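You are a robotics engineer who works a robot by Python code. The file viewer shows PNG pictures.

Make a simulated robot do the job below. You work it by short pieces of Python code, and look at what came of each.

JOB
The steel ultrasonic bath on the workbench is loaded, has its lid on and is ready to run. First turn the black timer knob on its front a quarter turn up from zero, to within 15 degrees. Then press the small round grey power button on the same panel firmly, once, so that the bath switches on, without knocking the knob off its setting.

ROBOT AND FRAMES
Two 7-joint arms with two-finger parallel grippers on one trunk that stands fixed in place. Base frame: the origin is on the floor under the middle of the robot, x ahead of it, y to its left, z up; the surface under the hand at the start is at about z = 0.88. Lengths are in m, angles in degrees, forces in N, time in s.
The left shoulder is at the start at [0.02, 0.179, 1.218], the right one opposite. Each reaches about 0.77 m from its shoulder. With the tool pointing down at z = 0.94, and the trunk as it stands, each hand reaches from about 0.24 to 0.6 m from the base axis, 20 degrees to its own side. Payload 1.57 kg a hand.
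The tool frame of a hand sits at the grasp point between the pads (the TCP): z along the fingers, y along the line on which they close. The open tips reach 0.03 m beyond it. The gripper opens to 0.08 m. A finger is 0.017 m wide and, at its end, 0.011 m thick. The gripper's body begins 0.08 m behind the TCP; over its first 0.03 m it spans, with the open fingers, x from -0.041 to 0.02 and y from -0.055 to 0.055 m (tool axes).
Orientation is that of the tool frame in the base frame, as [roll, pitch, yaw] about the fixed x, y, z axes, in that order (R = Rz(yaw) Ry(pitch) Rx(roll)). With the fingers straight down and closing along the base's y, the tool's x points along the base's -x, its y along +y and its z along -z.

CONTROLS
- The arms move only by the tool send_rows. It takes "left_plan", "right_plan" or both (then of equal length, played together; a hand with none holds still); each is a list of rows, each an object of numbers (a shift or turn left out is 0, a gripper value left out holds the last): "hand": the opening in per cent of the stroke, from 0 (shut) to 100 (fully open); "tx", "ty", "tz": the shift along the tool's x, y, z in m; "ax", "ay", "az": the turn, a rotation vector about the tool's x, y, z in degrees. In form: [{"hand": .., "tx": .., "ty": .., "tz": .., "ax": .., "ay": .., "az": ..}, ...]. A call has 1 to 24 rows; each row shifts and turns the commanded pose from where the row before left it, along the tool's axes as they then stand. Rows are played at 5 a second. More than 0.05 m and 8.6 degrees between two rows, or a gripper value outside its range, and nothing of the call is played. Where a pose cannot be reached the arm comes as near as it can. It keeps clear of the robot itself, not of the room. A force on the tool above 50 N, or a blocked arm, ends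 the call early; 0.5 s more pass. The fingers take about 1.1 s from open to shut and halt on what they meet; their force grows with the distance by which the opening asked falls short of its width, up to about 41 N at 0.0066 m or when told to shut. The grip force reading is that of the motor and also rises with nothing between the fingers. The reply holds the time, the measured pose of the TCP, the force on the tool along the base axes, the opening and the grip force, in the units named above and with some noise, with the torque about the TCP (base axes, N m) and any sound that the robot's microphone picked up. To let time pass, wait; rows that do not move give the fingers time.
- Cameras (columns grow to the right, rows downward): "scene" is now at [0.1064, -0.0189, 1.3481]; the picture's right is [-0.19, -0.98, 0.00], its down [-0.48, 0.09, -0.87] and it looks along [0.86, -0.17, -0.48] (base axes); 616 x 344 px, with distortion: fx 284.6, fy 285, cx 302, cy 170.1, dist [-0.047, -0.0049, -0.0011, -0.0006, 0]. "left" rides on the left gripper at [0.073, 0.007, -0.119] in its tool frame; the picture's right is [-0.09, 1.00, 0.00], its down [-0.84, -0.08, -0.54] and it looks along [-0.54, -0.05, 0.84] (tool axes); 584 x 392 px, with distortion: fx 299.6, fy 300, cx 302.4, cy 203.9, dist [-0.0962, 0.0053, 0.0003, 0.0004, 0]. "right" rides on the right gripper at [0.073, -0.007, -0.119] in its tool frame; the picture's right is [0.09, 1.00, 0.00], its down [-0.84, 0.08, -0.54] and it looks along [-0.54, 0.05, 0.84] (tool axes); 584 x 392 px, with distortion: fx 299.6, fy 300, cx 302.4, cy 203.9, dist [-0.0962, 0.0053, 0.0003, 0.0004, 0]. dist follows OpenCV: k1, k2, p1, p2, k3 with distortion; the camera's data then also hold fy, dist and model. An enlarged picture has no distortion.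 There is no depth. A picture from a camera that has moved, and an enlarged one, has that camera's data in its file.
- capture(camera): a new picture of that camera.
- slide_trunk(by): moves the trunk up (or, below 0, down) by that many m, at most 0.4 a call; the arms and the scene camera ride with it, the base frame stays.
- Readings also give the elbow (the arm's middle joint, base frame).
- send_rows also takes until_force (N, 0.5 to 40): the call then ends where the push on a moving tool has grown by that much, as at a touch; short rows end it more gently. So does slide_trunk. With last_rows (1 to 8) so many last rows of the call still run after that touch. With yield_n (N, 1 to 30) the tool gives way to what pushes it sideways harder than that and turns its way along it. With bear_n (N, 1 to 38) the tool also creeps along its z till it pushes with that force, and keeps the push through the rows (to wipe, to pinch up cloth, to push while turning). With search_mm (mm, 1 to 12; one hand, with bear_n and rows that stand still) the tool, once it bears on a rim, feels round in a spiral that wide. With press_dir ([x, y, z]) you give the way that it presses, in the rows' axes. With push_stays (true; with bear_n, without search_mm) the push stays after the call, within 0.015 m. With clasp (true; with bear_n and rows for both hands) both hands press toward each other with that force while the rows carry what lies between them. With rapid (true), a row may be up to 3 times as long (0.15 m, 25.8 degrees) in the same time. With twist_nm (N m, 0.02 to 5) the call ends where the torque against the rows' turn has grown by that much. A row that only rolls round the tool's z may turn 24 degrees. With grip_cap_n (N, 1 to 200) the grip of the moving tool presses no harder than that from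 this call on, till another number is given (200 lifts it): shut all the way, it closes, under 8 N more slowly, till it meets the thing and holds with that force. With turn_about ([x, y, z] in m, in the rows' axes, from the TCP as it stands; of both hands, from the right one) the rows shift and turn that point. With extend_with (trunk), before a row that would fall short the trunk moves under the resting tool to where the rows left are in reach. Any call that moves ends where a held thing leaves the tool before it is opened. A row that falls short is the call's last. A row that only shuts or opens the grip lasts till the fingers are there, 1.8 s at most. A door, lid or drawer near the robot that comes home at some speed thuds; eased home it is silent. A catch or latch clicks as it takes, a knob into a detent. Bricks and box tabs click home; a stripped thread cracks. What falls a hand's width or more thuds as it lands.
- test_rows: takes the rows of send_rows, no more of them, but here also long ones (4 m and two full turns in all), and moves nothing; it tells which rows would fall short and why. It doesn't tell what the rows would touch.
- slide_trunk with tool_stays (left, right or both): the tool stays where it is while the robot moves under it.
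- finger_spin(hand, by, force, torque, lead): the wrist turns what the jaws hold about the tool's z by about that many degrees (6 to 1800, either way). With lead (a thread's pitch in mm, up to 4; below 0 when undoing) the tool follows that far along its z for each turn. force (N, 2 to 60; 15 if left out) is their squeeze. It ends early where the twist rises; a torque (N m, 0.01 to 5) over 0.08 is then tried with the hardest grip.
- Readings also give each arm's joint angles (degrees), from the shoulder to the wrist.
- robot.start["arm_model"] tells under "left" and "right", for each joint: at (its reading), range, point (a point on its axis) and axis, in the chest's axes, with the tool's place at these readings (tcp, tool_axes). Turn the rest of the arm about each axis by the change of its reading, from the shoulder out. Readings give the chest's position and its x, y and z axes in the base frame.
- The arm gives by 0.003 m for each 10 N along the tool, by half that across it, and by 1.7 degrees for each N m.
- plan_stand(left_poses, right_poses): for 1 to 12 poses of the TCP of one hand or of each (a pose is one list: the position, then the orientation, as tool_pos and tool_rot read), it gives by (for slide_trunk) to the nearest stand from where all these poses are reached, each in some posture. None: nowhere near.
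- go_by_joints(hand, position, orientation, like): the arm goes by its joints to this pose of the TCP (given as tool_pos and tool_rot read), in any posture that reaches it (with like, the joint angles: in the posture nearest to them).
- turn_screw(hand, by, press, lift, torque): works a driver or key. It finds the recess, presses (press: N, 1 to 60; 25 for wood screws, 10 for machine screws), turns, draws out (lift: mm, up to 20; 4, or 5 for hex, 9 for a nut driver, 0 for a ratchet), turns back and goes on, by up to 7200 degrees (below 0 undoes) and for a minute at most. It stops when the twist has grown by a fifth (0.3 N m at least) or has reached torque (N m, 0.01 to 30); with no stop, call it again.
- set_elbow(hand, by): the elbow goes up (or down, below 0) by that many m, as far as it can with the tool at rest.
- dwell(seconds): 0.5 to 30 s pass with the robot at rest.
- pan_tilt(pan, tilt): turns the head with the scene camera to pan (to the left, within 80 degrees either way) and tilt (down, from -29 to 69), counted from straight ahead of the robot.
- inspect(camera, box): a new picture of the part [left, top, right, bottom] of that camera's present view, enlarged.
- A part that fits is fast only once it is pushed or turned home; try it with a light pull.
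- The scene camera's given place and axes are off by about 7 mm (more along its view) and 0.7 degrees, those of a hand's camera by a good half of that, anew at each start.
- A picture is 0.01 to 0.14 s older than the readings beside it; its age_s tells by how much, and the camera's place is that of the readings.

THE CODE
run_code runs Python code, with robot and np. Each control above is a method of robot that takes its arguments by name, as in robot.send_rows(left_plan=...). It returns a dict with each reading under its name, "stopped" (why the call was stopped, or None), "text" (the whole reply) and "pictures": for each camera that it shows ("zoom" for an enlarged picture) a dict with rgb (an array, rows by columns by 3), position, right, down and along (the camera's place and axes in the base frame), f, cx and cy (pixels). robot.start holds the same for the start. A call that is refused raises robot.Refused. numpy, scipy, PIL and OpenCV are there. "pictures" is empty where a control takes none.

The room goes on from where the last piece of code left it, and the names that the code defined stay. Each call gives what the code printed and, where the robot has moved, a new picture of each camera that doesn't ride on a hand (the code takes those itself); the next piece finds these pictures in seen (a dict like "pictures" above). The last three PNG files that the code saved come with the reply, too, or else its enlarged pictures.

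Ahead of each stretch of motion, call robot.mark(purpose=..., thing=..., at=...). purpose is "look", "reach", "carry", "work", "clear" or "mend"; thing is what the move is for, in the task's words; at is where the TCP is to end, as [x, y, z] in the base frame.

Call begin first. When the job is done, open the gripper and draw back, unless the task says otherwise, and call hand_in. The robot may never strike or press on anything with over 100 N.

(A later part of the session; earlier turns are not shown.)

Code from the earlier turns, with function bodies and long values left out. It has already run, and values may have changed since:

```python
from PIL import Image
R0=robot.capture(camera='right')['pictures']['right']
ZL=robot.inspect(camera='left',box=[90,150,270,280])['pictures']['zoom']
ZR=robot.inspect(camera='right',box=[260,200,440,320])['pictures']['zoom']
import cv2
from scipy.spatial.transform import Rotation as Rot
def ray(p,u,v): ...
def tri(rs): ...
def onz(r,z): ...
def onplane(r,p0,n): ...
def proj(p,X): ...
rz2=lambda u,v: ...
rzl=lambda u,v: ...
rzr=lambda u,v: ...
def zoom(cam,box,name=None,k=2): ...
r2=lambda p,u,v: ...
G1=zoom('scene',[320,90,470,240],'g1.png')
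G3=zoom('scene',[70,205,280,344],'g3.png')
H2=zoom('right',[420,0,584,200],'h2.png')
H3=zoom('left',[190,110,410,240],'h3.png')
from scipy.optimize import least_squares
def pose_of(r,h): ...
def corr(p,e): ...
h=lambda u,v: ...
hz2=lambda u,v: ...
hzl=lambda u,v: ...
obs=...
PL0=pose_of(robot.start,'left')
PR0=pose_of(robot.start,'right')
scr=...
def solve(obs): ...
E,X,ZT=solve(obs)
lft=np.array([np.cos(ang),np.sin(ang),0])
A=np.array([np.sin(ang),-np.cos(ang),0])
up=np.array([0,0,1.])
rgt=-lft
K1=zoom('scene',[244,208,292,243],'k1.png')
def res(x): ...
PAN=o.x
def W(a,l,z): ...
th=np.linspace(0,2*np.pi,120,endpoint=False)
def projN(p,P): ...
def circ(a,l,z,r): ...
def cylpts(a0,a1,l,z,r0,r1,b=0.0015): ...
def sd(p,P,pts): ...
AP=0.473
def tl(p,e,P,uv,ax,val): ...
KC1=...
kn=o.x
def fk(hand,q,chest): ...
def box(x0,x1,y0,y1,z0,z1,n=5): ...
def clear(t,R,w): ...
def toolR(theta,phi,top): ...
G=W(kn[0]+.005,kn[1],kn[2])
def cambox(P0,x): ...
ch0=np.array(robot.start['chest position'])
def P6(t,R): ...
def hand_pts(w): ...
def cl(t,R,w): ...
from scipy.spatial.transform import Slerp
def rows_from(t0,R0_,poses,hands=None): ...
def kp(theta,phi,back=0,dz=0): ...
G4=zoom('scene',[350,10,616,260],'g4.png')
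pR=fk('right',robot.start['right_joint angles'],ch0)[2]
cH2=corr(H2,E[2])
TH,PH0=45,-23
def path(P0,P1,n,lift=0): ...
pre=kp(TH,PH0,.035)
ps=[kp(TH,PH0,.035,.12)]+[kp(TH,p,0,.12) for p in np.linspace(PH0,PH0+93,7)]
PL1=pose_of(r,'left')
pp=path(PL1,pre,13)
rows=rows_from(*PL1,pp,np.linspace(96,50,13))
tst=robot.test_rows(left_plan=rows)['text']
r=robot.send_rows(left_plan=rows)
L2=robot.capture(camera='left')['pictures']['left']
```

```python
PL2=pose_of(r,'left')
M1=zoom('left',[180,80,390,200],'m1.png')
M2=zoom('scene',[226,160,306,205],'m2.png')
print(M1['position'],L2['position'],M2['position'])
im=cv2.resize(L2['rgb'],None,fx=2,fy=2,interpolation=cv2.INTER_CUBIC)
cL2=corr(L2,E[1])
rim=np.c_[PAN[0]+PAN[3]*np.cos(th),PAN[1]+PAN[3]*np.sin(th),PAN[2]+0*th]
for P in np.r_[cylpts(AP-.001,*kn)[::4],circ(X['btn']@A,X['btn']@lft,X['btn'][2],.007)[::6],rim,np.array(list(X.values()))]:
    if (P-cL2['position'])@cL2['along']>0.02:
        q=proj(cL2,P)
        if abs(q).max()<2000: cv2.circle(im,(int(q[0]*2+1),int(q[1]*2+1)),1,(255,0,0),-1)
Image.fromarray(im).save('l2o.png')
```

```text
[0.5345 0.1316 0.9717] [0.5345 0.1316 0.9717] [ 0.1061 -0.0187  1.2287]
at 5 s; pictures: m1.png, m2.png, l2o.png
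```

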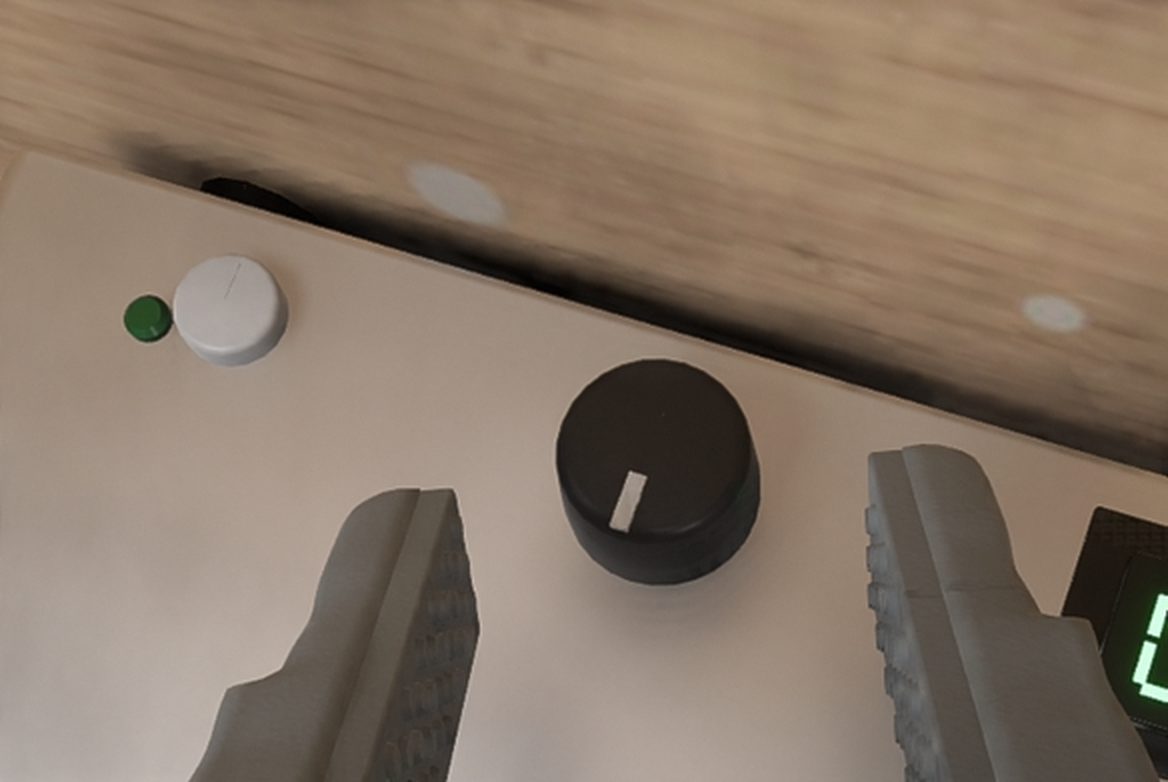

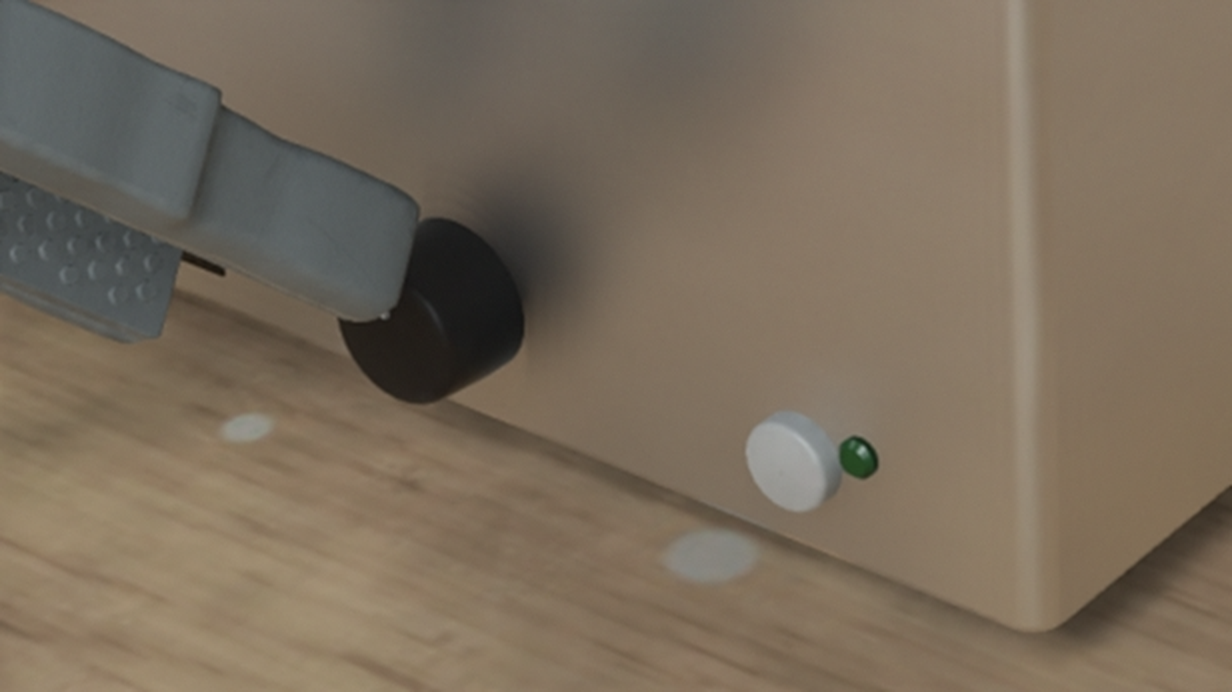

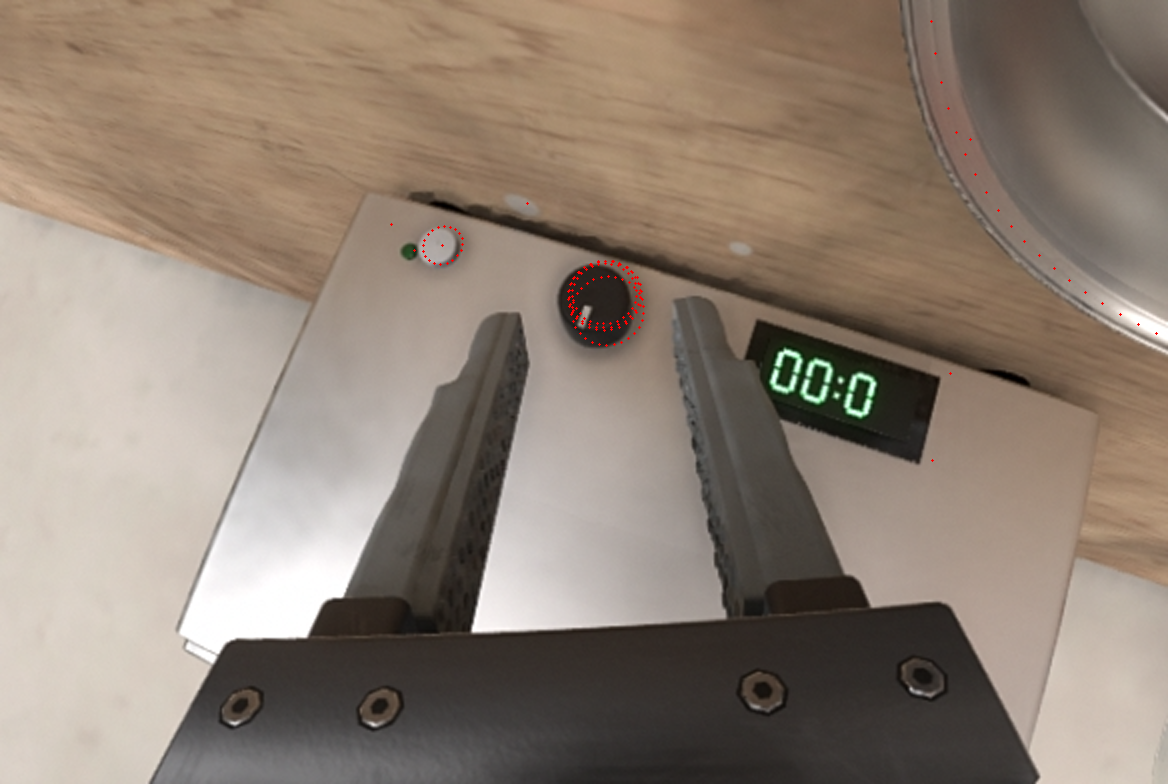

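```python
obs['T_spot']+=[(1,M1,h(457,193)),(0,M2,h(711,556))]
obs['T_spot4']=[(1,M1,h(1053,313)),(0,M2,h(247,428)),(0,K1,h(204,398))]
obs['led']=[(0,K1,h(925,508)),(1,ZL,hzl(307,221)),(2,ZR,hzl(801,276)),(1,M1,h(147,318)),(0,M2,h(859,457))]
del obs['btn']
obs['dTL']+=[(1,L2,h(920,463))];obs['dBL']+=[(1,L2,h(940,377))]
obs['dBR']=[(1,M1,h(1098,506)),(0,K1,h(178,215))]
S2=robot.capture(camera='scene')['pictures']['scene']
obs['T_holeA']+=[(0,S2,(201,295))];obs['T_holeB']+=[(0,S2,(153.7,258.7))]
kn_obs=[(0,K1,KC1),(1,ZL,np.array([hzl(517,358),hzl(535,328),hzl(560,308),hzl(523,377)])),
 (1,M1,np.array([h(*q) for q in [(556,455),(570,406),(605,372),(655,359),(705,372),(740,408),(756,455),(760,495),(745,540),(710,572),(660,585),(615,575),(580,545),(562,500)]])),
 (0,M2,np.array([h(*q) for q in [(437,218),(470,230),(505,268),(524,320),(515,354),(480,377),(445,398),(422,404),(390,394),(358,365),(342,333)]]))]
bt_obs=[(1,M1,np.array([h(*q) for q in [(173,305),(190,270),(230,255),(268,270),(288,313),(272,350),(235,366),(192,349)]])),
 (0,M2,np.array([h(*q) for q in [(746,452),(757,424),(788,410),(822,428),(841,470),(830,497),(800,512),(764,493)]])),
 (0,K1,np.array([h(*q) for q in [(793,490),(805,463),(838,448),(880,468),(904,518),(890,548),(860,563),(815,540)]])),
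 (1,ZL,np.array([hzl(326,230),hzl(350,210),hzl(386,237),hzl(360,257)]))]
rim_obs=[(1,H3,[h(*q) for q in [(294,400),(852,400),(570,153),(575,648)]]),(0,G3,[h(*q) for q in [(424,228),(775,135),(660,67)]]),(1,L2,[h(*q) for q in [(902,20),(925,130),(990,238),(1080,310),(1160,349)]])]
tips=[(1,H3,PL0,[(1,-.04,h(188,314)),(1,.04,h(972,247)),(-1,-.04,h(220,445))]),(2,R0,PR0,[(1,-.04,(233,149)),(1,.04,(383,163))]),
 (1,M1,PL2,[(1,-.0199,h(453,490)),(1,.0199,h(869,454)),(-1,-.0199,h(479,628))]),(0,M2,PL2,[(1,.0199,h(160,336))]),(0,G1,PR0,[(-1,-.04,h(616,580)),(1,-.04,h(636,609))])]
scr2=scr+[(1,L2,PL2,[h(241,707),h(380,708),h(763,692),h(922,678)])]
key=lambda p:tuple(np.round(p['position'],2))
def solve2():
    names=list(obs);views=sorted({key(p) for n in names for c,p,uv in obs[n]});nv=len(views);print(views)
    X0=np.array([tri([ray(p,*uv) for c,p,uv in obs[n]])[0] for n in names])
    def un(x): return x[:18].reshape(3,6),x[18],x[19:25],x[25],x[26:31],x[31:35],x[35:39],x[39:39+6*nv].reshape(-1,6),x[39+6*nv:].reshape(-1,3)
    def res(x):
        E,zt,(sx,sz,y1,y2,tx,tz),ap,kn,bt,pan,V,X=un(x);r=[]
        cache={}
        def C(c,p):
            if id(p) not in cache: cache[id(p)]=corr(p,E[c]+V[views.index(key(p))])
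            return cache[id(p)]
        r+=list(E[0]/[.004,.004,.006,.008,.008,.008]);r+=list((E[1:]/[.0025,.0025,.0035,.005,.005,.005]).ravel())
        r+=list((V/[.0005,.0005,.0005,.0012,.0012,.0012]).ravel())
        sg=lambda p:max(0.0008,0.6/p['f'])*p['f']
        for n,P in zip(names,X):
            for c,p,uv in obs[n]: r+=list((proj(C(c,p),P)-uv)/sg(p))
            if n[:2]=='T_': r.append((P[2]-zt)/0.0004)
            if n[0]=='d': r.append((P@A+.0005-ap)/0.0007)
        for c,p,pts in kn_obs: r+=list(sd(C(c,p),cylpts(ap-.0005,*kn,b=.001),pts)/sg(p)/1.5)
        for c,p,pts in bt_obs: r+=list(sd(C(c,p),cylpts(ap-.0005,*bt,bt[3],b=.0007),pts)/sg(p)/1.5)
        for c,p,pts in rim_obs: r+=[(np.linalg.norm(onz(ray(C(c,p),*q),pan[2])[:2]-pan[:2])-pan[3])/.001 for q in pts]
        for c,p,(t,R),uvs in scr2:
            for y,uv in zip((-y2,-y1,y1,y2),uvs): r+=list((proj(C(c,p),t+R@[sx,y,sz])-uv)/p['f']/(0.003 if c==0 else 0.008))
        for c,p,(t,R),uvs in tips:
            for sg_,y,uv in uvs: r+=list((proj(C(c,p),t+R@[sg_*tx,y,tz])-uv)/p['f']/(0.002 if c==0 else 0.003))
        r+=[(tx-.0075)/.002,(tz-.03)/.001,(sx-.019)/.003]
        return np.array(r)
    x0=np.r_[E.ravel(),ZT,.018,-.0864,.0184,.0336,.0077,.03,AP,kn,.4687,.376,.9036,.007,PAN,np.zeros(6*nv),X0.ravel()]
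    o=least_squares(res,x0,x_scale=0.01,loss='soft_l1',max_nfev=30)
    print('cost',o.cost,len(o.fun),abs(o.fun).max())
    out=un(o.x);return out,dict(zip(names,out[-1])),views
(E2,ZT2,gp,AP2,kn2,bt2,PAN2,V2,_),X2,views=solve2()
print(E2,ZT2,gp,AP2,'knob',kn2,'btn',bt2,PAN2,V2,sep='\n')
for n in X2:print(n,X2[n],round(X2[n]@A,4))
cM1=corr(M1,E2[1]+V2[views.index(key(M1))]);cL2=corr(L2,E2[1]+V2[views.index(key(M1))])
d=onz(r2(cL2,1095,409),.888)-onz(r2(cL2,372,193),.888);print('panel dir',np.degrees(np.arctan2(d[1],d[0])))
a_,b_=[onplane(r2(cM1,*q),W(*kn2[:3]),A) for q in [(638,473),(619,529)]];d=b_-a_;print('mark',np.degrees(np.arctan2(d@rgt,d[2])),a_-W(*kn2[:3]),b_-W(*kn2[:3]))
```

```text
[(np.float64(0.11), np.float64(-0.02), np.float64(1.23)), (np.float64(0.11), np.float64(-0.02), np.float64(1.35)), (np.float64(0.34), np.float64(-0.21), np.float64(1.21)), (np.float64(0.4), np.float64(0.2), np.float64(1.29)), (np.float64(0.53), np.float64(0.13), np.float64(0.97))]
cost 26.543932003023045 303 2.6798180372962843
[[ 0.0075 -0.0002 -0.0071 -0.0016 -0.0042 -0.0039]
 [ 0.0023  0.0025  0.     -0.0048 -0.0028 -0.0008]
 [-0.0021  0.0009  0.0009 -0.0029 -0.001  -0.0026]]
0.8802245540910517
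[ 0.0184 -0.0893  0.0185  0.0336  0.0077  0.0273]
0.4725134615959695
knob
[0.4574 0.4377 0.9122 0.0119 0.0112]
btn
[0.469  0.3772 0.9064 0.0071]
[0.6011 0.1774 0.9218 0.0748]
[[ 0.     -0.0001  0.0002  0.0002  0.0003  0.0002]
 [-0.      0.0001 -0.0002 -0.0001 -0.0002 -0.0002]
 [-0.0001  0.      0.     -0.0002 -0.001  -0.0001]
 [-0.0006 -0.0005 -0.0002 -0.0003 -0.0001  0.0002]
 [ 0.0011  0.0007  0.0003 -0.0004  0.0002 -0.0002]]
T_holeA [0.3857 0.0682 0.8802] 0.224
T_holeB [0.4703 0.1527 0.8803] 0.2237
T_holeC [0.555  0.2374 0.8801] 0.2236
T_spotB [0.4859 0.1316 0.88  ] 0.2498
T_spotA [0.3686 0.0246 0.8801] 0.2428
T_spot [ 0.6173 -0.0566  0.8801] 0.4758
T_spot2 [0.6392 0.0828 0.8802] 0.3925
T_spot3 [ 0.5993 -0.1544  0.8803] 0.5324
handle [0.3858 0.001  0.9199] 0.2716
led [ 0.5929 -0.0758  0.9102] 0.4721
dTL [0.7226 0.0534 0.9266] 0.4723
dBL [0.7221 0.0532 0.8977] 0.472
T_spot4 [0.6637 0.0081 0.8802] 0.4627
dBR [0.6792 0.01   0.8976] 0.4724
panel dir 45.66006836827554
mark -1.6360507468184622 [-0.0003 -0.0003  0.0035] [-0.0002 -0.0002  0.0104]
at 5 s; pictures: none, as the robot has not moved
```

```python
E,ZT,AP,kn,bt,PAN=E2,ZT2,AP2,kn2,bt2,PAN2
EL=E2[1]+V2[views.index(key(M1))];ES=E2[0]
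ZG=0.0213;TIP=0.0273
G=W(kn[0]+.003,kn[1],kn[2])
def kp(theta,phi,back=0,dz=0):
    R=toolR(theta,phi,0);return G-R[:,2]*(ZG+back)+up*dz,R
for phi in (-23,0,45,67,72):print(phi,cl(*kp(TH,phi),.03))
g=kp(TH,PH0);print(P6(*g),np.linalg.norm(g[0]-g[1][:,2]*.21-[.02,.179,1.098]))
rows=rows_from(*PL2,path(PL2,g,7),np.linspace(49,42,7))
tst=robot.test_rows(left_plan=rows)['text'];print(tst);assert 'every' in tst
robot.mark(purpose='reach',thing='black timer knob',at=[float(v) for v in g[0]])
def show(r):
    print('stopped',r['stopped']);print('\n'.join(l for l in r['text'].split('\n') if not l.startswith(('right','chest axes','head','trunk'))))
r=robot.send_rows(left_plan=rows,until_force=6);show(r)
PL3=pose_of(r,'left')
M3=zoom('left',[200,100,410,240],'m3.png')
M4=zoom('scene',[110,130,300,235],'m4.png')
cM3=corr(M3,EL)
im=cv2.resize(M3['rgb'],None,fx=2,fy=2,interpolation=cv2.INTER_CUBIC)
for q in projN(cM3,cylpts(AP-.0005,*kn,b=.001)[::3]): cv2.circle(im,(int(q[0]*2+1),int(q[1]*2+1)),1,(255,0,0),-1)
Image.fromarray(im).save('m3.png')
print('G in tool',PL3[1].T@(G-PL3[0]))
```

```text
-23 {'body': [67, 31, 53], 'cam': [56, 15, 157], 'ring': [94, 52, 84], 'fing': [11, 48, 0]}
0 {'body': [88, 55, 53], 'cam': [65, 31, 157], 'ring': [104, 71, 84], 'fing': [20, 68, 0]}
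45 {'body': [41, 93, 53], 'cam': [51, 57, 157], 'ring': [68, 99, 84], 'fing': [5, 96, 0]}
67 {'body': [14, 105, 53], 'cam': [40, 67, 157], 'ring': [33, 108, 85], 'fing': [3, 105, 0]}
72 {'body': [8, 107, 53], 'cam': [37, 69, 157], 'ring': [24, 110, 86], 'fing': [4, 107, 0]}
[0.6285996664563113, -0.002365306010429233, 0.9260267865710076, -149.02368883439019, 40.60913197722791, 156.24213480775512] 0.5471578678166131
every row is in reach
stopped None
time: 7.0
left_tool_pos: [0.627, -0.0012, 0.9252]
left_tool_rot: [-149.0, 40.7, 156.3]
left_wrist_force: [-1.3, 0.7, -0.1]
left_wrist_torque: [0.03, 0.01, 0.03]
left_grip_width: 0.034
left_grasp_force: 0.2
left_joint angles: [76.7, 12.7, -59.2, 39.3, 97.4, -62.7, -21.4]
left_elbow: [0.3073, 0.2206, 1.0467]
left joints allow a turn about the tool's z of: [150.0, -190.0]
chest position: [-0.0003, 0.0006, 1.0976]
G in tool [-0.002  -0.      0.0221]
at 7 s; pictures: scene, m4.png, m3.png
```

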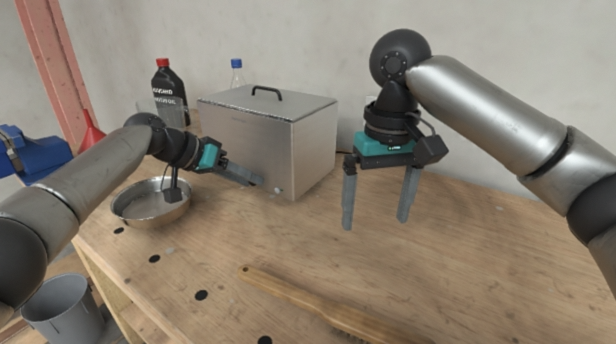

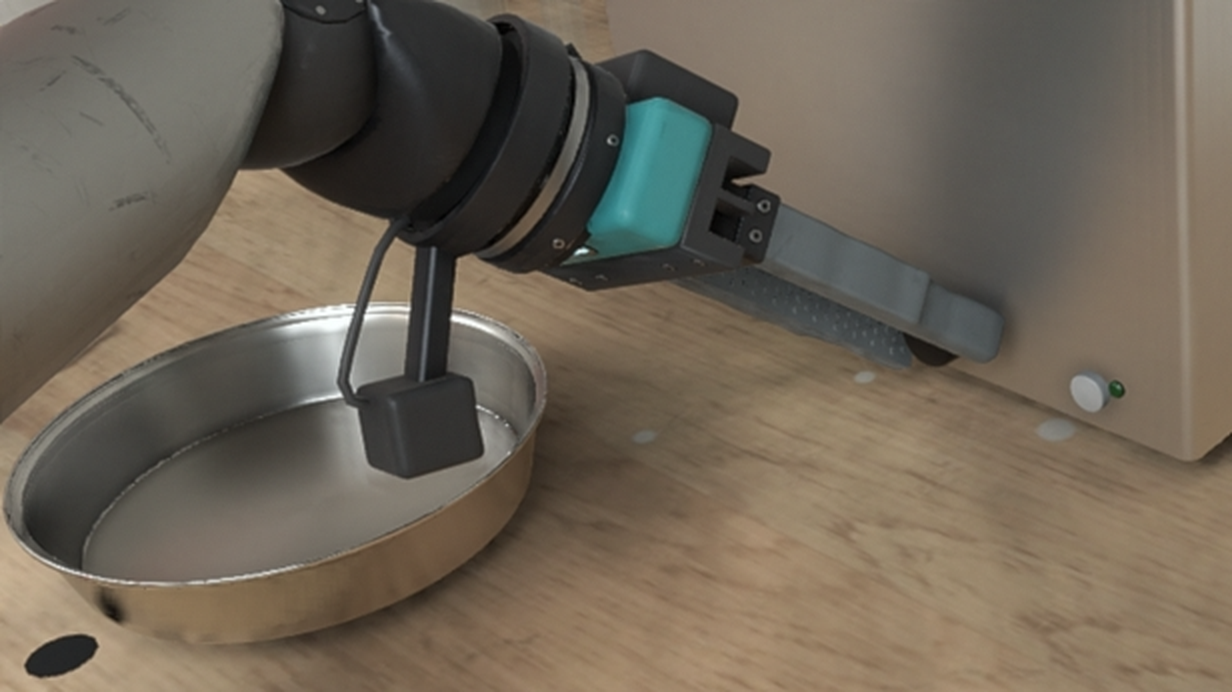

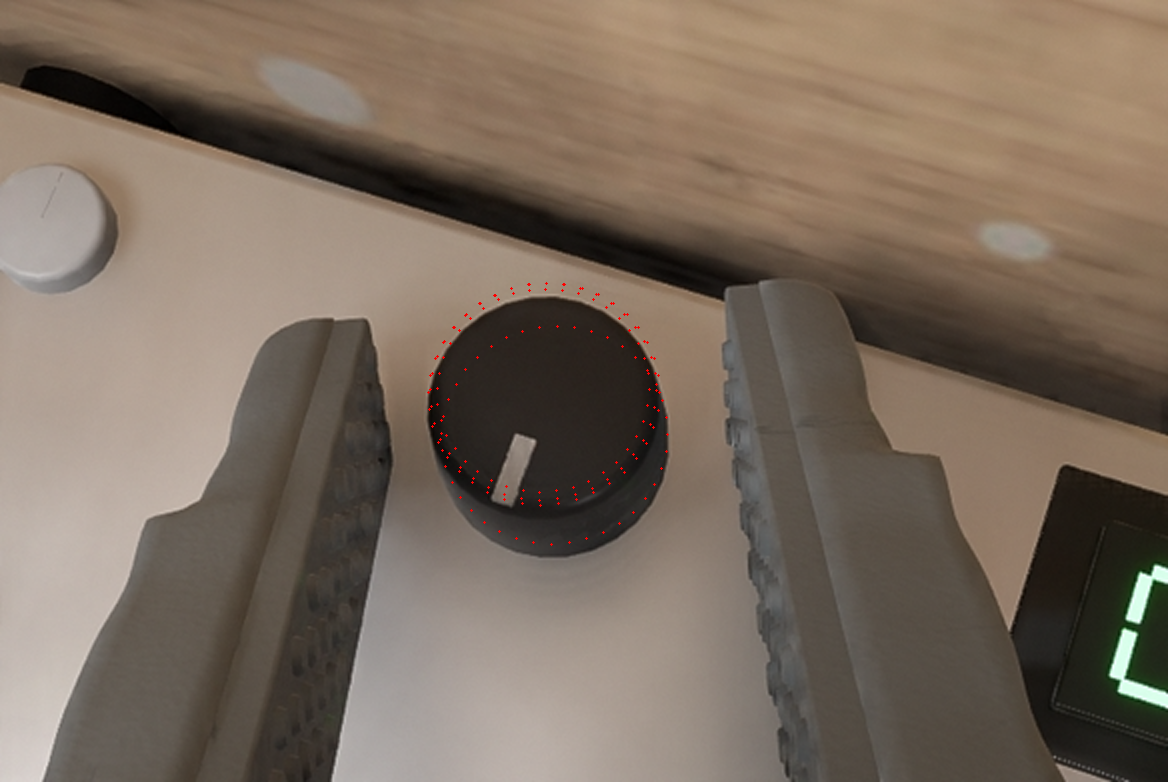

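```python
pts=np.array([h(*q) for q in [(428,408),(445,350),(485,313),(545,296),(610,313),(648,358),(665,415),(667,455),(650,505),(610,543),(552,557),(495,543),(455,505),(435,455)]])
o=least_squares(lambda x:sd(cM3,cylpts(AP-.0005,kn[0],x[0],x[1],kn[3],kn[4],b=.001),pts),kn[1:3],x_scale=.001,diff_step=1e-5);print(o.x,o.fun.round(1))
Gt=PL3[1].T@(W(kn[0]+.004,*o.x)-PL3[0]);At=np.array([-1,0,1])/np.sqrt(2);print(Gt,PL3[1].T@A)
Gt[1]=0
def turn_rows(steps): return [dict(ax=float(At[0]*d),ay=0.,az=float(At[2]*d)) for d in steps]
end=kp(TH,PH0+90)
robot.mark(purpose='work',thing='black timer knob',at=[float(v) for v in end[0]])
r=robot.send_rows(left_plan=[dict(hand=0)],grip_cap_n=20);show(r)
assert 0.017<r['left_grip_width']<0.026
PL4=pose_of(r,'left')
r=robot.send_rows(left_plan=turn_rows([3,5,6,6,5]),turn_about=[float(v) for v in Gt],twist_nm=0.35);show(r)
def roll(Ra,Rb): return np.degrees(Rot.from_matrix(Rb@Ra.T).as_rotvec())@A
print('turned',roll(PL4[1],pose_of(r,'left')[1]))
M5=zoom('left',[160,60,500,290],'m5.png')
```

```text
[0.4382 0.9135] [-0.2  0.4  0.1  0.3  0.9 -0.1  0.8  0.   0.3  0.6 -0.   0.4  0.6  0.8]
[-0.0037 -0.0002  0.0218] [-0.7059 -0.0001  0.7083]
stopped None
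time: 8.0
left_tool_pos: [0.6274, -0.0022, 0.9254]
left_tool_rot: [-148.9, 40.5, 156.1]
left_wrist_force: [0.0, -0.2, -0.2]
left_mean force: [-0.5, 0.32, 0.1]
left_wrist_torque: [-0.02, -0.03, -0.02]
left_grip_width: 0.0237
left_grasp_force: 18.1
left_joint angles: [76.8, 12.6, -59.2, 39.2, 97.5, -63.0, -21.4]
left_elbow: [0.3063, 0.2216, 1.0435]
left joints allow a turn about the tool's z of: [150.0, -190.0]
chest position: [-0.0003, 0.0006, 1.0976]
stopped None
time: 9.4
left_tool_pos: [0.6218, -0.0057, 0.9273]
left_tool_rot: [177.3, 44.9, 133.1]
left_wrist_force: [-3.5, -1.0, -0.2]
left_wrist_torque: [0.03, 0.01, 0.03]
left_grip_width: 0.0237
left_grasp_force: 18.1
left_joint angles: [79.6, 20.6, -74.9, 65.2, 76.8, -51.2, -3.3]
left_elbow: [0.3022, 0.2591, 1.0534]
left joints allow a turn about the tool's z of: [170.0, -180.0]
chest position: [-0.0006, 0.0005, 1.0972]
turned 25.039462242995544
at 9 s; pictures: scene, m5.png
```

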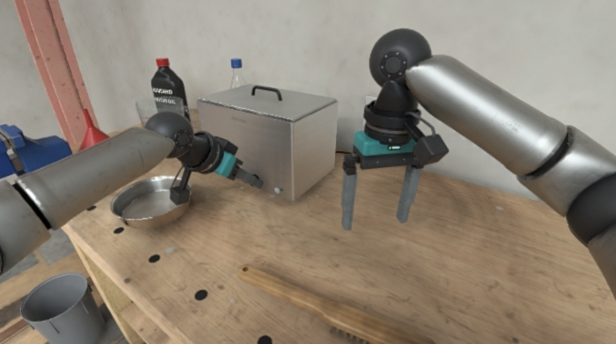

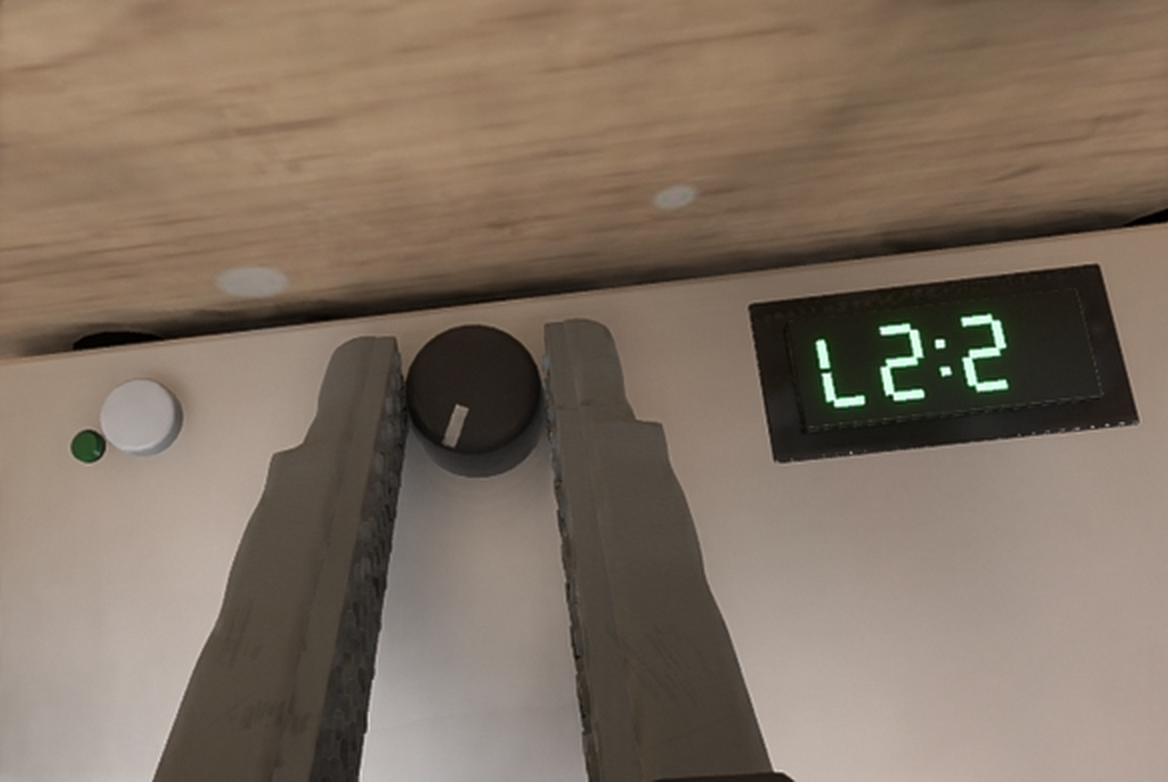

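```python
PL5=pose_of(r,'left')
print(PL4[0]+PL4[1]@Gt,PL5[0]+PL5[1]@Gt)
Gt2=Gt+np.array([1,0,1])*0.0005
Rr=Rot.from_rotvec(At*np.radians(65)).as_matrix();Re=PL5[1]@Rr;te=PL5[0]+PL5[1]@Gt2-Re@Gt2
print(cl(te,Re,.024),te-Re[:,2]*.21)
robot.mark(purpose='work',thing='black timer knob',at=[float(v) for v in te])
r=robot.send_rows(left_plan=turn_rows([4,6,6,6,6,6,6,6,6,6,4,3]),turn_about=[float(v) for v in Gt2],twist_nm=0.5,until_force=15);show(r)
PL6=pose_of(r,'left')
print('turned',roll(PL4[1],PL6[1]),cl(*PL6,.024),cl(*PL6,.030))
M6=zoom('left',[140,10,480,300],'m6.png')
M7=zoom('scene',[150,150,310,240],'m7.png')
```

```text
[ 0.6365 -0.0185  0.9136] [ 0.6348 -0.0181  0.9145]
{'body': [15, 104, 56], 'cam': [41, 67, 160], 'ring': [34, 108, 87], 'fing': [7, 103, 3]} [ 0.4118 -0.0058  0.9775]
stopped None
time: 12.2
left_tool_pos: [0.613, -0.0156, 0.918]
left_tool_rot: [107.2, 15.9, 92.1]
left_wrist_force: [-5.0, -0.9, -0.2]
left_wrist_torque: [-0.01, 0.03, -0.06]
left_grip_width: 0.0235
left_grasp_force: 17.6
left_joint angles: [79.1, 16.0, -98.4, 85.4, 3.2, -66.3, 23.0]
left_elbow: [0.3028, 0.2312, 1.0389]
left joints allow a turn about the tool's z of: [230.0, -210.0]
chest position: [-0.0002, 0.0004, 1.0976]
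heard: click
turned 89.87185122942087 {'body': [15, 104, 55], 'cam': [41, 67, 159], 'ring': [34, 108, 87], 'fing': [6, 105, 2]} {'body': [15, 104, 55], 'cam': [41, 67, 159], 'ring': [34, 108, 87], 'fing': [3, 104, 2]}
at 12 s; pictures: scene, m6.png, m7.png
```

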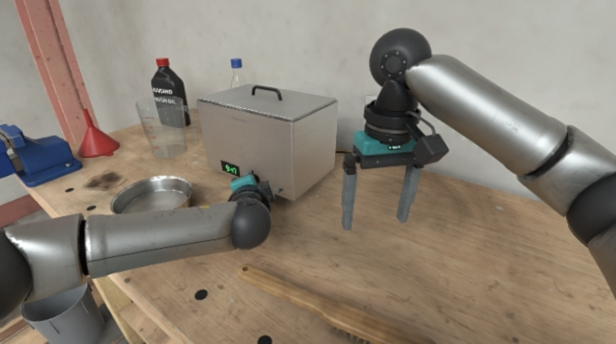

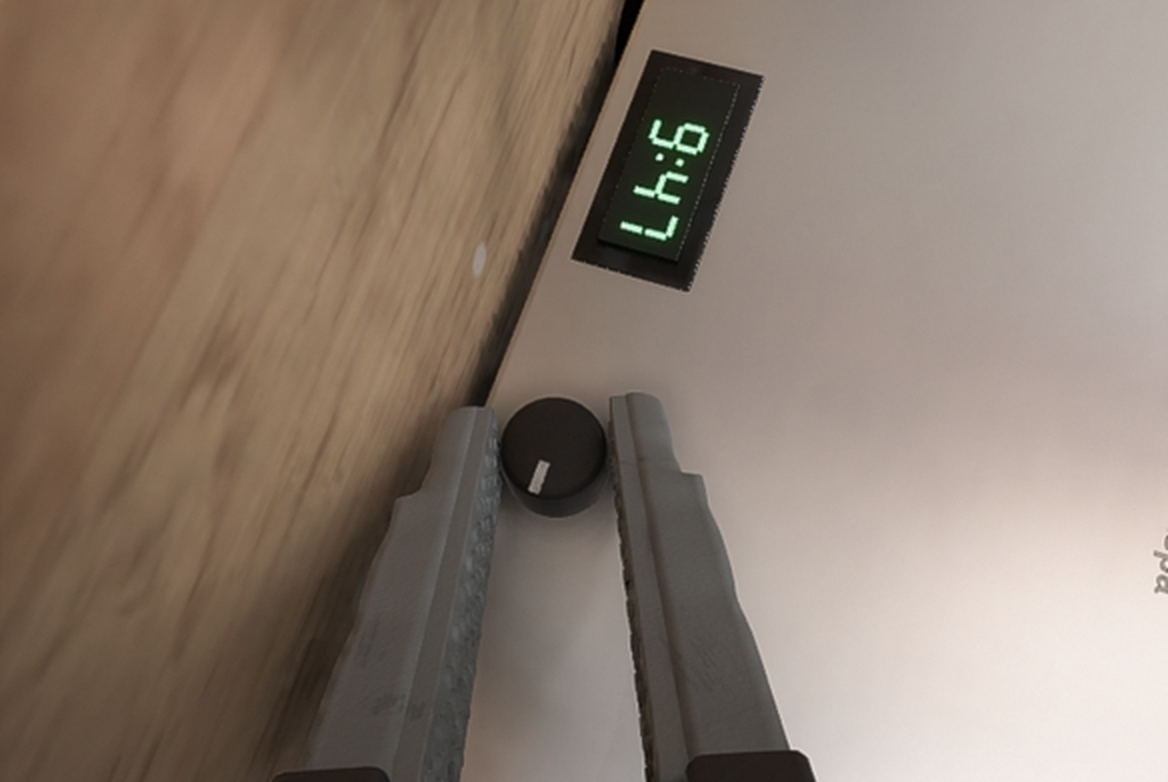

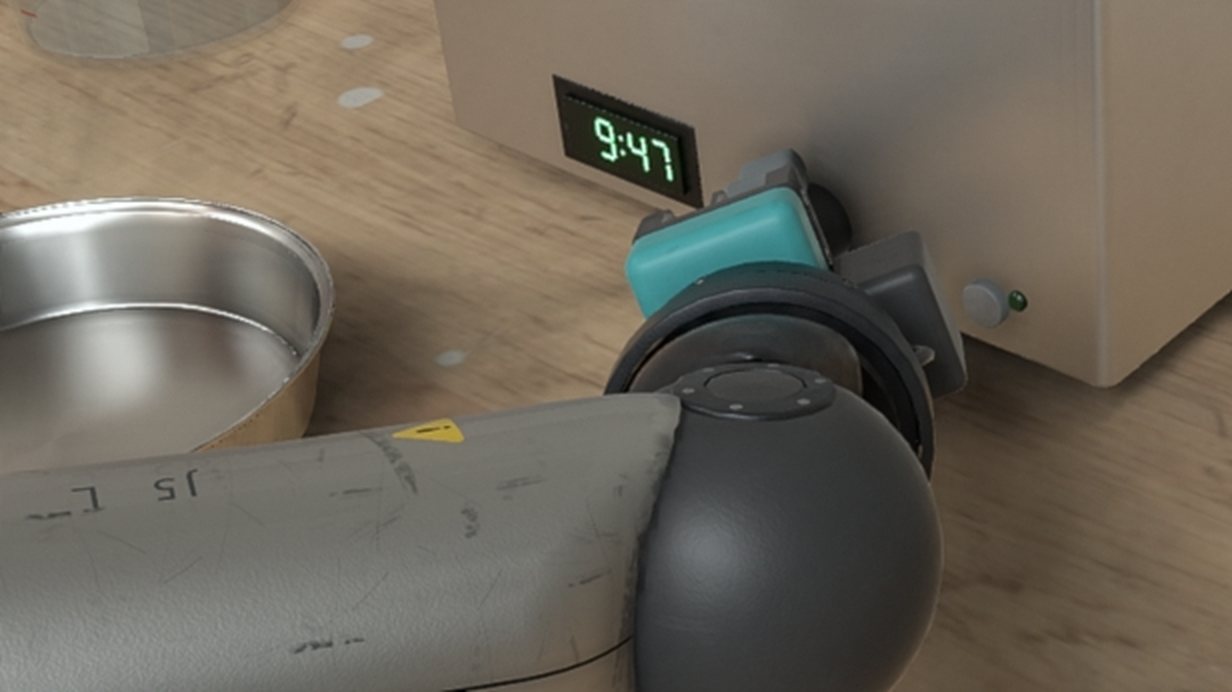

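```python
def mark_angle(p,e,q0,q1):
    c=corr(p,e);a_,b_=[onplane(r2(c,*q),W(*kn[:3]),A) for q in (q0,q1)];d=b_-a_;return np.degrees(np.arctan2(d@rgt,d[2]))
ma=mark_angle(M6,EL,(544.5,461),(534,492));print('mark',ma);assert abs(ma-90)<8
CT=np.array([-.0077,0,TIP]);RB=toolR(35,30,0)
B=W(bt[0],bt[1],bt[2]+.001)
preB=(B-A*.012-RB@CT,RB)
z_=PL6[1][:,2]
back=[(PL6[0]-z_*d,PL6[1]) for d in (.004,.011,.020)]
# curved path on to the button
p0=back[-1][0]+PL6[1]@CT;p3=preB[0]+RB@CT;p1=p0-z_*.018;p2=p3-A*.008
sl=Slerp([0,1],Rot.from_matrix([PL6[1],RB]));sw=[]
for u,v in zip([.16,.32,.48,.63,.77,.88,.96,1],[.08,.24,.42,.6,.76,.89,.97,1]):
    p=(1-u)**3*p0+3*u*(1-u)**2*p1+3*u*u*(1-u)*p2+u**3*p3;R=sl(v).as_matrix();sw.append((p-R@CT,R))
hands=[37]*3+[37,28,16,4,0,0,0,0]
def knob_gap(t,R,w):
    Q=t+np.r_[box(-.0085,.0085,w/2,w/2+.011,-.01,.03,9),box(-.0085,.0085,-w/2-.011,-w/2,-.01,.03,9)]@R.T
    return np.hypot(np.maximum(kn[0]-Q@A,0),np.maximum(np.hypot(Q@lft-kn[1],Q[:,2]-.9135)-.012,0)).min()
for (t,R),w in zip(back+sw,hands):print(round(knob_gap(t,R,w*.0008),4),cl(t,R,w*.0008),t-R[:,2]*.21)
rows=rows_from(*PL6,back+sw,hands)
tst=robot.test_rows(left_plan=rows)['text'];print(tst);assert 'every' in tst
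robot.mark(purpose='clear',thing='black timer knob',at=[float(v) for v in PL6[0]])
r=robot.send_rows(left_plan=[dict(hand=37)]);show(r)
assert r['left_grip_width']>0.027 and np.linalg.norm(r['left_wrist_force'])<5
robot.mark(purpose='reach',thing='grey power button',at=[float(v) for v in preB[0]])
r=robot.send_rows(left_plan=rows);show(r)
PL7=pose_of(r,'left');print(P6(*preB))
M8=zoom('left',[220,60,520,260],'m8.png')
M9=zoom('scene',[215,150,315,210],'m9.png')
```

```text
mark 88.19688218698151
0.001 {'body': [16, 106, 58], 'cam': [42, 70, 162], 'ring': [35, 111, 90], 'fing': [4, 105, 4]} [ 0.4081 -0.0058  0.9789]
0.0012 {'body': [18, 109, 63], 'cam': [44, 74, 167], 'ring': [37, 115, 96], 'fing': [6, 105, 9]} [ 0.4014 -0.0054  0.9809]
0.0062 {'body': [21, 112, 69], 'cam': [47, 81, 173], 'ring': [39, 120, 103], 'fing': [9, 105, 16]} [ 0.3928 -0.005   0.9834]
0.0117 {'body': [24, 115, 75], 'cam': [47, 85, 178], 'ring': [44, 124, 110], 'fing': [10, 105, 21]} [ 0.3867 -0.0015  0.9902]
0.0157 {'body': [28, 115, 80], 'cam': [46, 86, 182], 'ring': [50, 126, 116], 'fing': [12, 107, 23]} [0.3838 0.0046 0.9994]
0.019 {'body': [30, 113, 83], 'cam': [42, 87, 184], 'ring': [54, 127, 119], 'fing': [13, 113, 22]} [0.3836 0.0109 1.007 ]
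0.0247 {'body': [33, 110, 84], 'cam': [37, 87, 184], 'ring': [57, 126, 120], 'fing': [13, 119, 21]} [0.3863 0.0178 1.0126]
0.0302 {'body': [34, 107, 84], 'cam': [33, 87, 182], 'ring': [58, 122, 120], 'fing': [11, 124, 18]} [0.391  0.0246 1.016 ]
0.0331 {'body': [36, 103, 84], 'cam': [30, 85, 181], 'ring': [60, 118, 120], 'fing': [10, 124, 16]} [0.3967 0.0313 1.0182]
0.0343 {'body': [38, 100, 83], 'cam': [28, 84, 179], 'ring': [60, 115, 119], 'fing': [9, 124, 14]} [0.4013 0.0358 1.0194]
0.0344 {'body': [38, 99, 83], 'cam': [27, 83, 178], 'ring': [60, 113, 118], 'fing': [9, 123, 13]} [0.4035 0.0376 1.0198]
every row is in reach
stopped None
time: 13.2
left_tool_pos: [0.6131, -0.0154, 0.9181]
left_tool_rot: [107.1, 16.0, 92.2]
left_wrist_force: [-0.7, -0.5, -0.4]
left_mean force: [-0.22, 0.09, -0.69]
left_wrist_torque: [-0.01, 0.04, 0.05]
left_grip_width: 0.0297
left_grasp_force: 0.0
left_joint angles: [79.0, 16.1, -98.3, 85.6, 3.0, -66.3, 22.9]
left_elbow: [0.303, 0.2323, 1.0385]
left joints allow a turn about the tool's z of: [240.0, -210.0]
chest position: [0.0001, 0.0005, 1.0976]
stopped None
time: 15.9
left_tool_pos: [0.5697, -0.0403, 0.9174]
left_tool_rot: [134.4, 45.3, 99.4]
left_wrist_force: [0.3, 0.4, 1.3]
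left_wrist_torque: [-0.04, 0.01, -0.01]
left_grip_width: 0.0002
left_grasp_force: 15.3
left_joint angles: [75.6, 25.8, -86.0, 95.9, 25.3, -50.8, 29.0]
left_elbow: [0.2858, 0.28, 1.028]
left joints allow a turn about the tool's z of: [270.0, -210.0]
chest position: [0.0001, 0.0004, 1.0977]
[0.5675720949770651, -0.041782607639058555, 0.9155295679293352, 134.81213059155925, 45.18664540167447, 99.37035513331726]
at 16 s; pictures: scene, m8.png, m9.png
```

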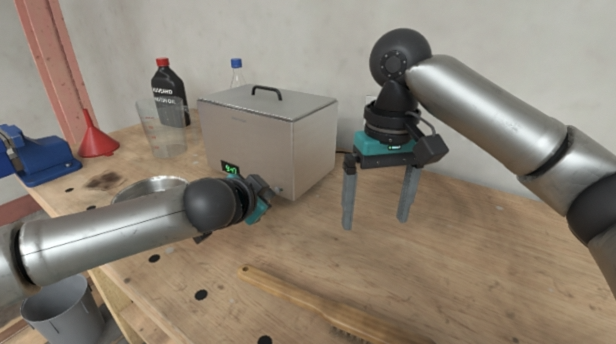

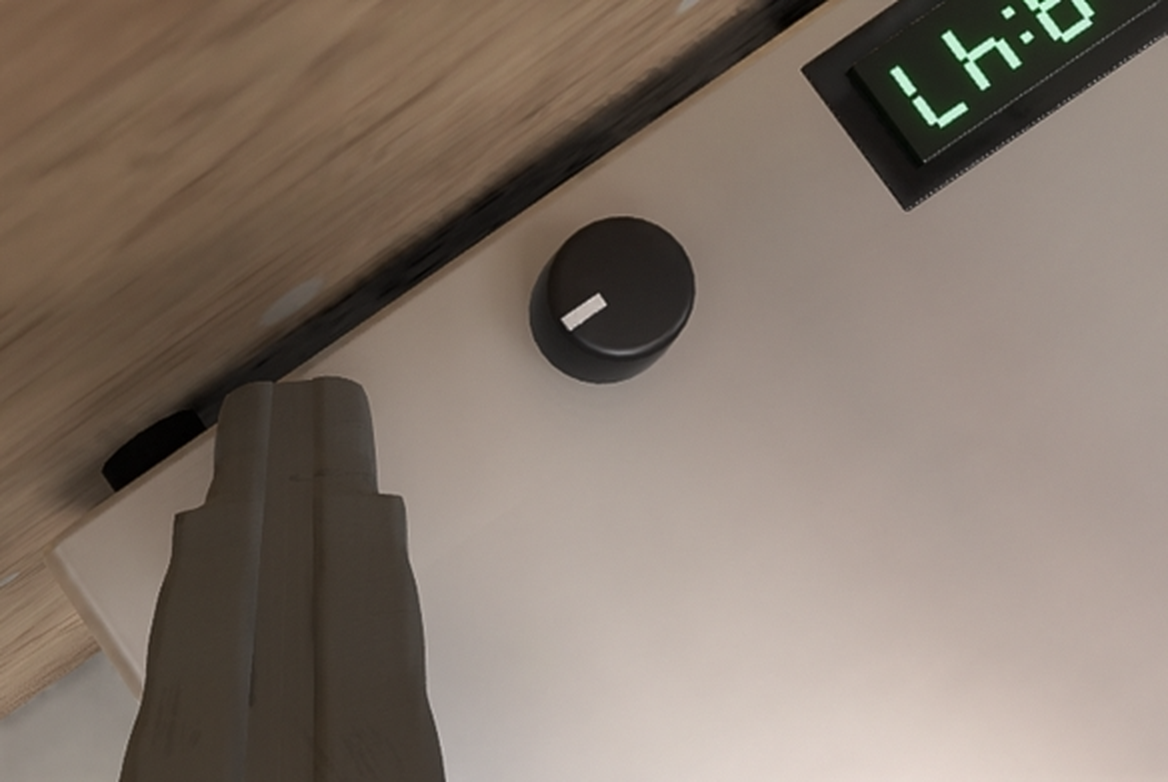

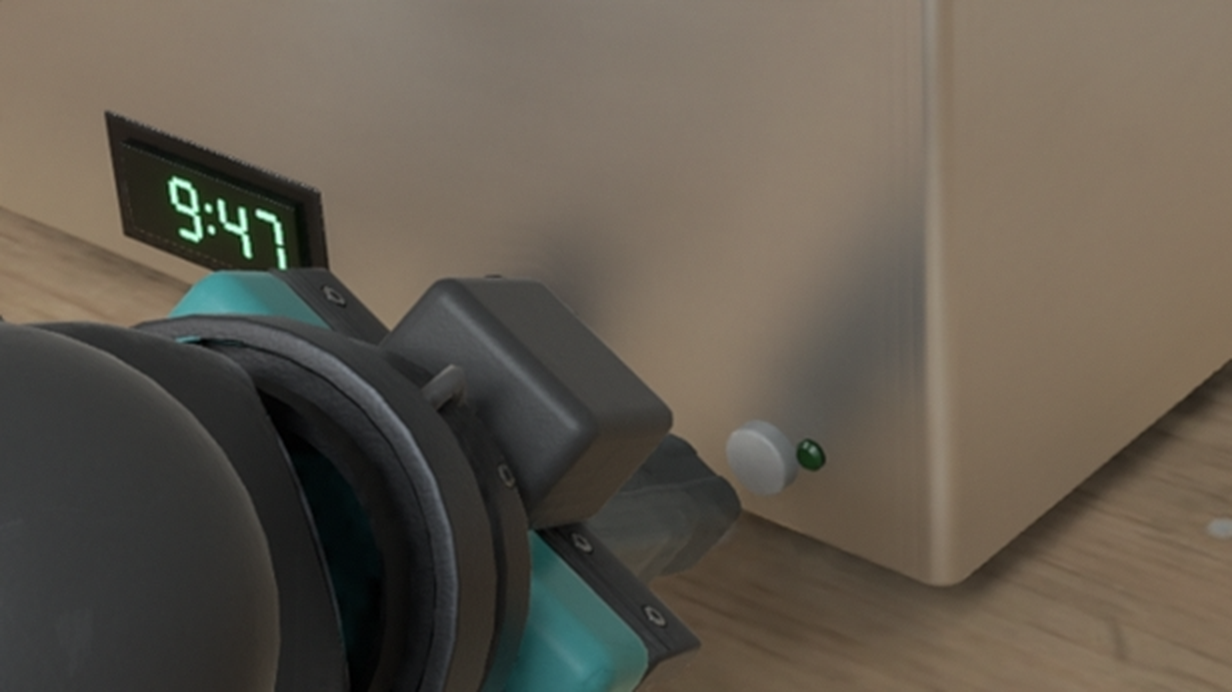

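```python
cM8=corr(M8,EL)
pts=np.array([h(*q) for q in [(623,216),(665,228),(690,260),(695,295),(680,335),(645,370),(603,383),(560,370),(535,340),(530,305),(548,263),(580,229)]])
o=least_squares(lambda x:sd(cM8,cylpts(AP-.0005,kn[0],x[0],x[1],kn[3],kn[4],b=.001),pts),kn[1:3],x_scale=.001,diff_step=1e-5);print(o.x,o.x-kn[1:3],o.fun.round(1))
Bh=W(bt[0],*(bt[1:3]+o.x-kn[1:3]))
tip=PL7[0]+PL7[1]@CT
alz=lambda P:np.array([P@A,P@lft,P[2]])
print('tip',alz(tip),'button via hand cam',alz(Bh))
cM9=corr(M9,ES)
print('scene: button',alz(onplane(r2(cM9,754,461),W(*bt[:3]),A)),'tip',alz(onplane(r2(cM9,706,466),tip,A)),proj(cM9,tip)*2)
print(mark_angle(M8,EL,(603,299),(566,325)))
```

```text
[0.4365 0.9151] [-0.0013  0.0029] [-0.3  0.2 -0.3 -0.6  0.4  0.  -0.4 -0.3 -0.1 -0.2  0.2 -0.3]
tip [0.4575 0.3799 0.9094] button via hand cam [0.469  0.376  0.9094]
scene: button [0.469  0.3773 0.9065] tip [0.4575 0.3787 0.9111] [700.752 471.425]
89.45734258486371
at 16 s; pictures: none, as the robot has not moved
```

```python
t0,R7=PL7
off=-0.003*lft-0.0012*up
ps=[(t0+A*d+off*f,R7) for d,f in ((.003,.4),(.006,.8),(.0085,1),(.0102,1))]
ps+=[(t0+off+A*(.0102+.0008*i),R7) for i in range(1,14)]
e_=ps[-1][0]
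ps+=[(e_,R7),(e_-A*.005,R7),(e_-A*.012,R7),(e_-A*.017,R7)]
robot.mark(purpose='work',thing='grey power button',at=[float(v) for v in t0+off+A*.015])
r=robot.send_rows(left_plan=rows_from(*PL7,ps),until_force=11,last_rows=4);show(r)
PL8=pose_of(r,'left');print(alz(PL8[0]+PL8[1]@CT))
M10=zoom('scene',[215,150,315,210],'m10.png')
```

```text
stopped None
time: 19.5
left_tool_pos: [0.5623, -0.0364, 0.9161]
left_tool_rot: [134.6, 45.1, 99.8]
left_wrist_force: [-0.5, 0.4, -0.1]
left_wrist_torque: [0.02, -0.02, 0.03]
left_grip_width: 0.0002
left_grasp_force: 15.3
left_joint angles: [75.0, 26.7, -85.5, 98.0, 24.8, -52.4, 29.2]
left_elbow: [0.2819, 0.2846, 1.0296]
left joints allow a turn about the tool's z of: [270.0, -200.0]
a touch in row 10; it went on from row 18
chest position: [0.0001, 0.0006, 1.0977]
heard: click
[0.4494 0.3776 0.908 ]
at 20 s; pictures: scene, m10.png
```

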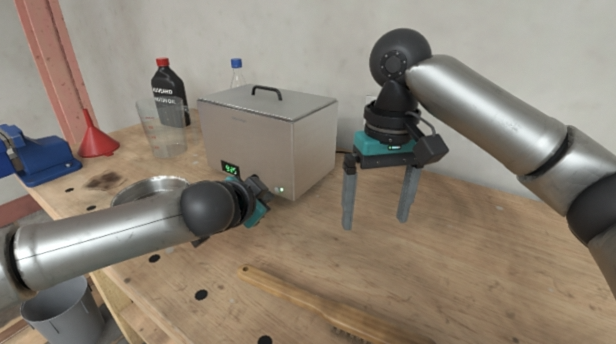

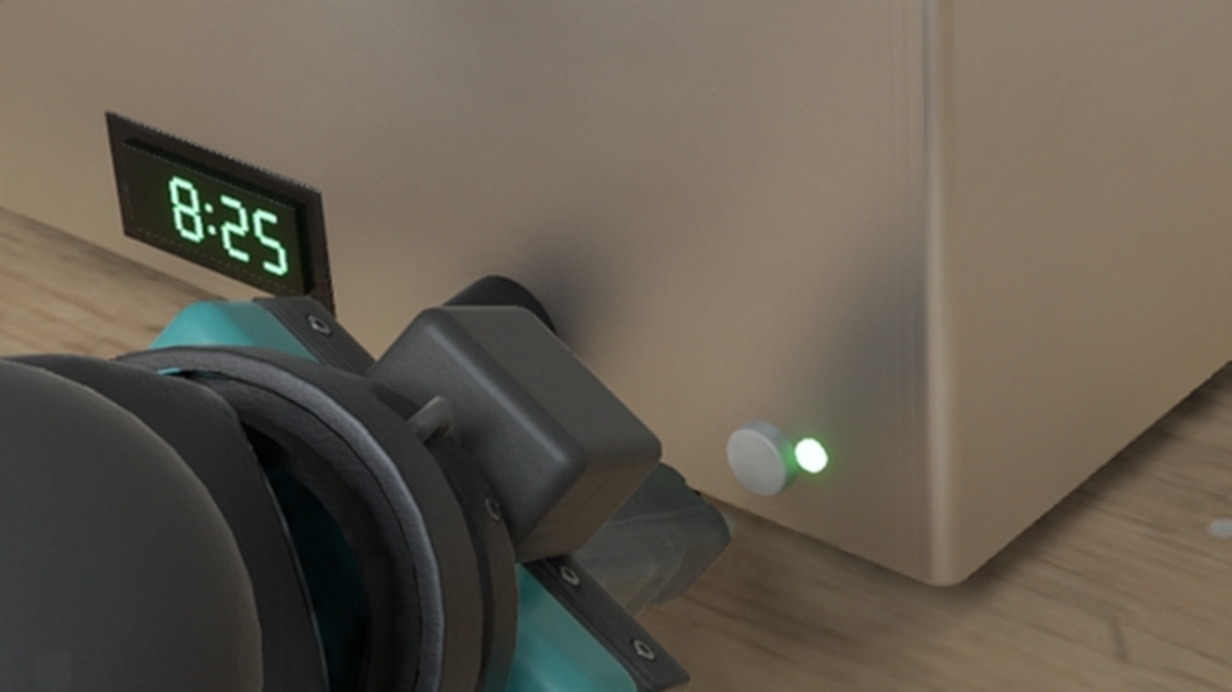

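```python
M11=zoom('left',[220,40,520,240])
fin=(PL8[0]-PL8[1][:,2]*.07+up*.06,PL8[1])
robot.mark(purpose='clear',thing='grey power button',at=[float(v) for v in fin[0]])
r=robot.send_rows(left_plan=rows_from(*PL8,path(PL8,fin,7),[0,15,35,55,75,95,100]));show(r)
M12=zoom('scene',[215,150,315,210],'m12.png')
Image.fromarray(M11['rgb']).resize((1168,782),Image.LANCZOS).save('m11.png')
```

```text
stopped None
time: 21.3
left_tool_pos: [0.5075, -0.01, 1.0089]
left_tool_rot: [134.3, 45.2, 99.5]
left_wrist_force: [-0.5, 0.7, 0.0]
left_wrist_torque: [0.01, 0.0, 0.0]
left_grip_width: 0.08
left_grasp_force: 0.1
left_joint angles: [84.4, 35.7, -80.6, 117.0, 36.3, -65.0, 29.2]
left_elbow: [0.2731, 0.3245, 1.0783]
left joints allow a turn about the tool's z of: [270.0, -210.0]
chest position: [0.0007, 0.0004, 1.0974]
at 21 s; pictures: scene, m12.png, m11.png
```

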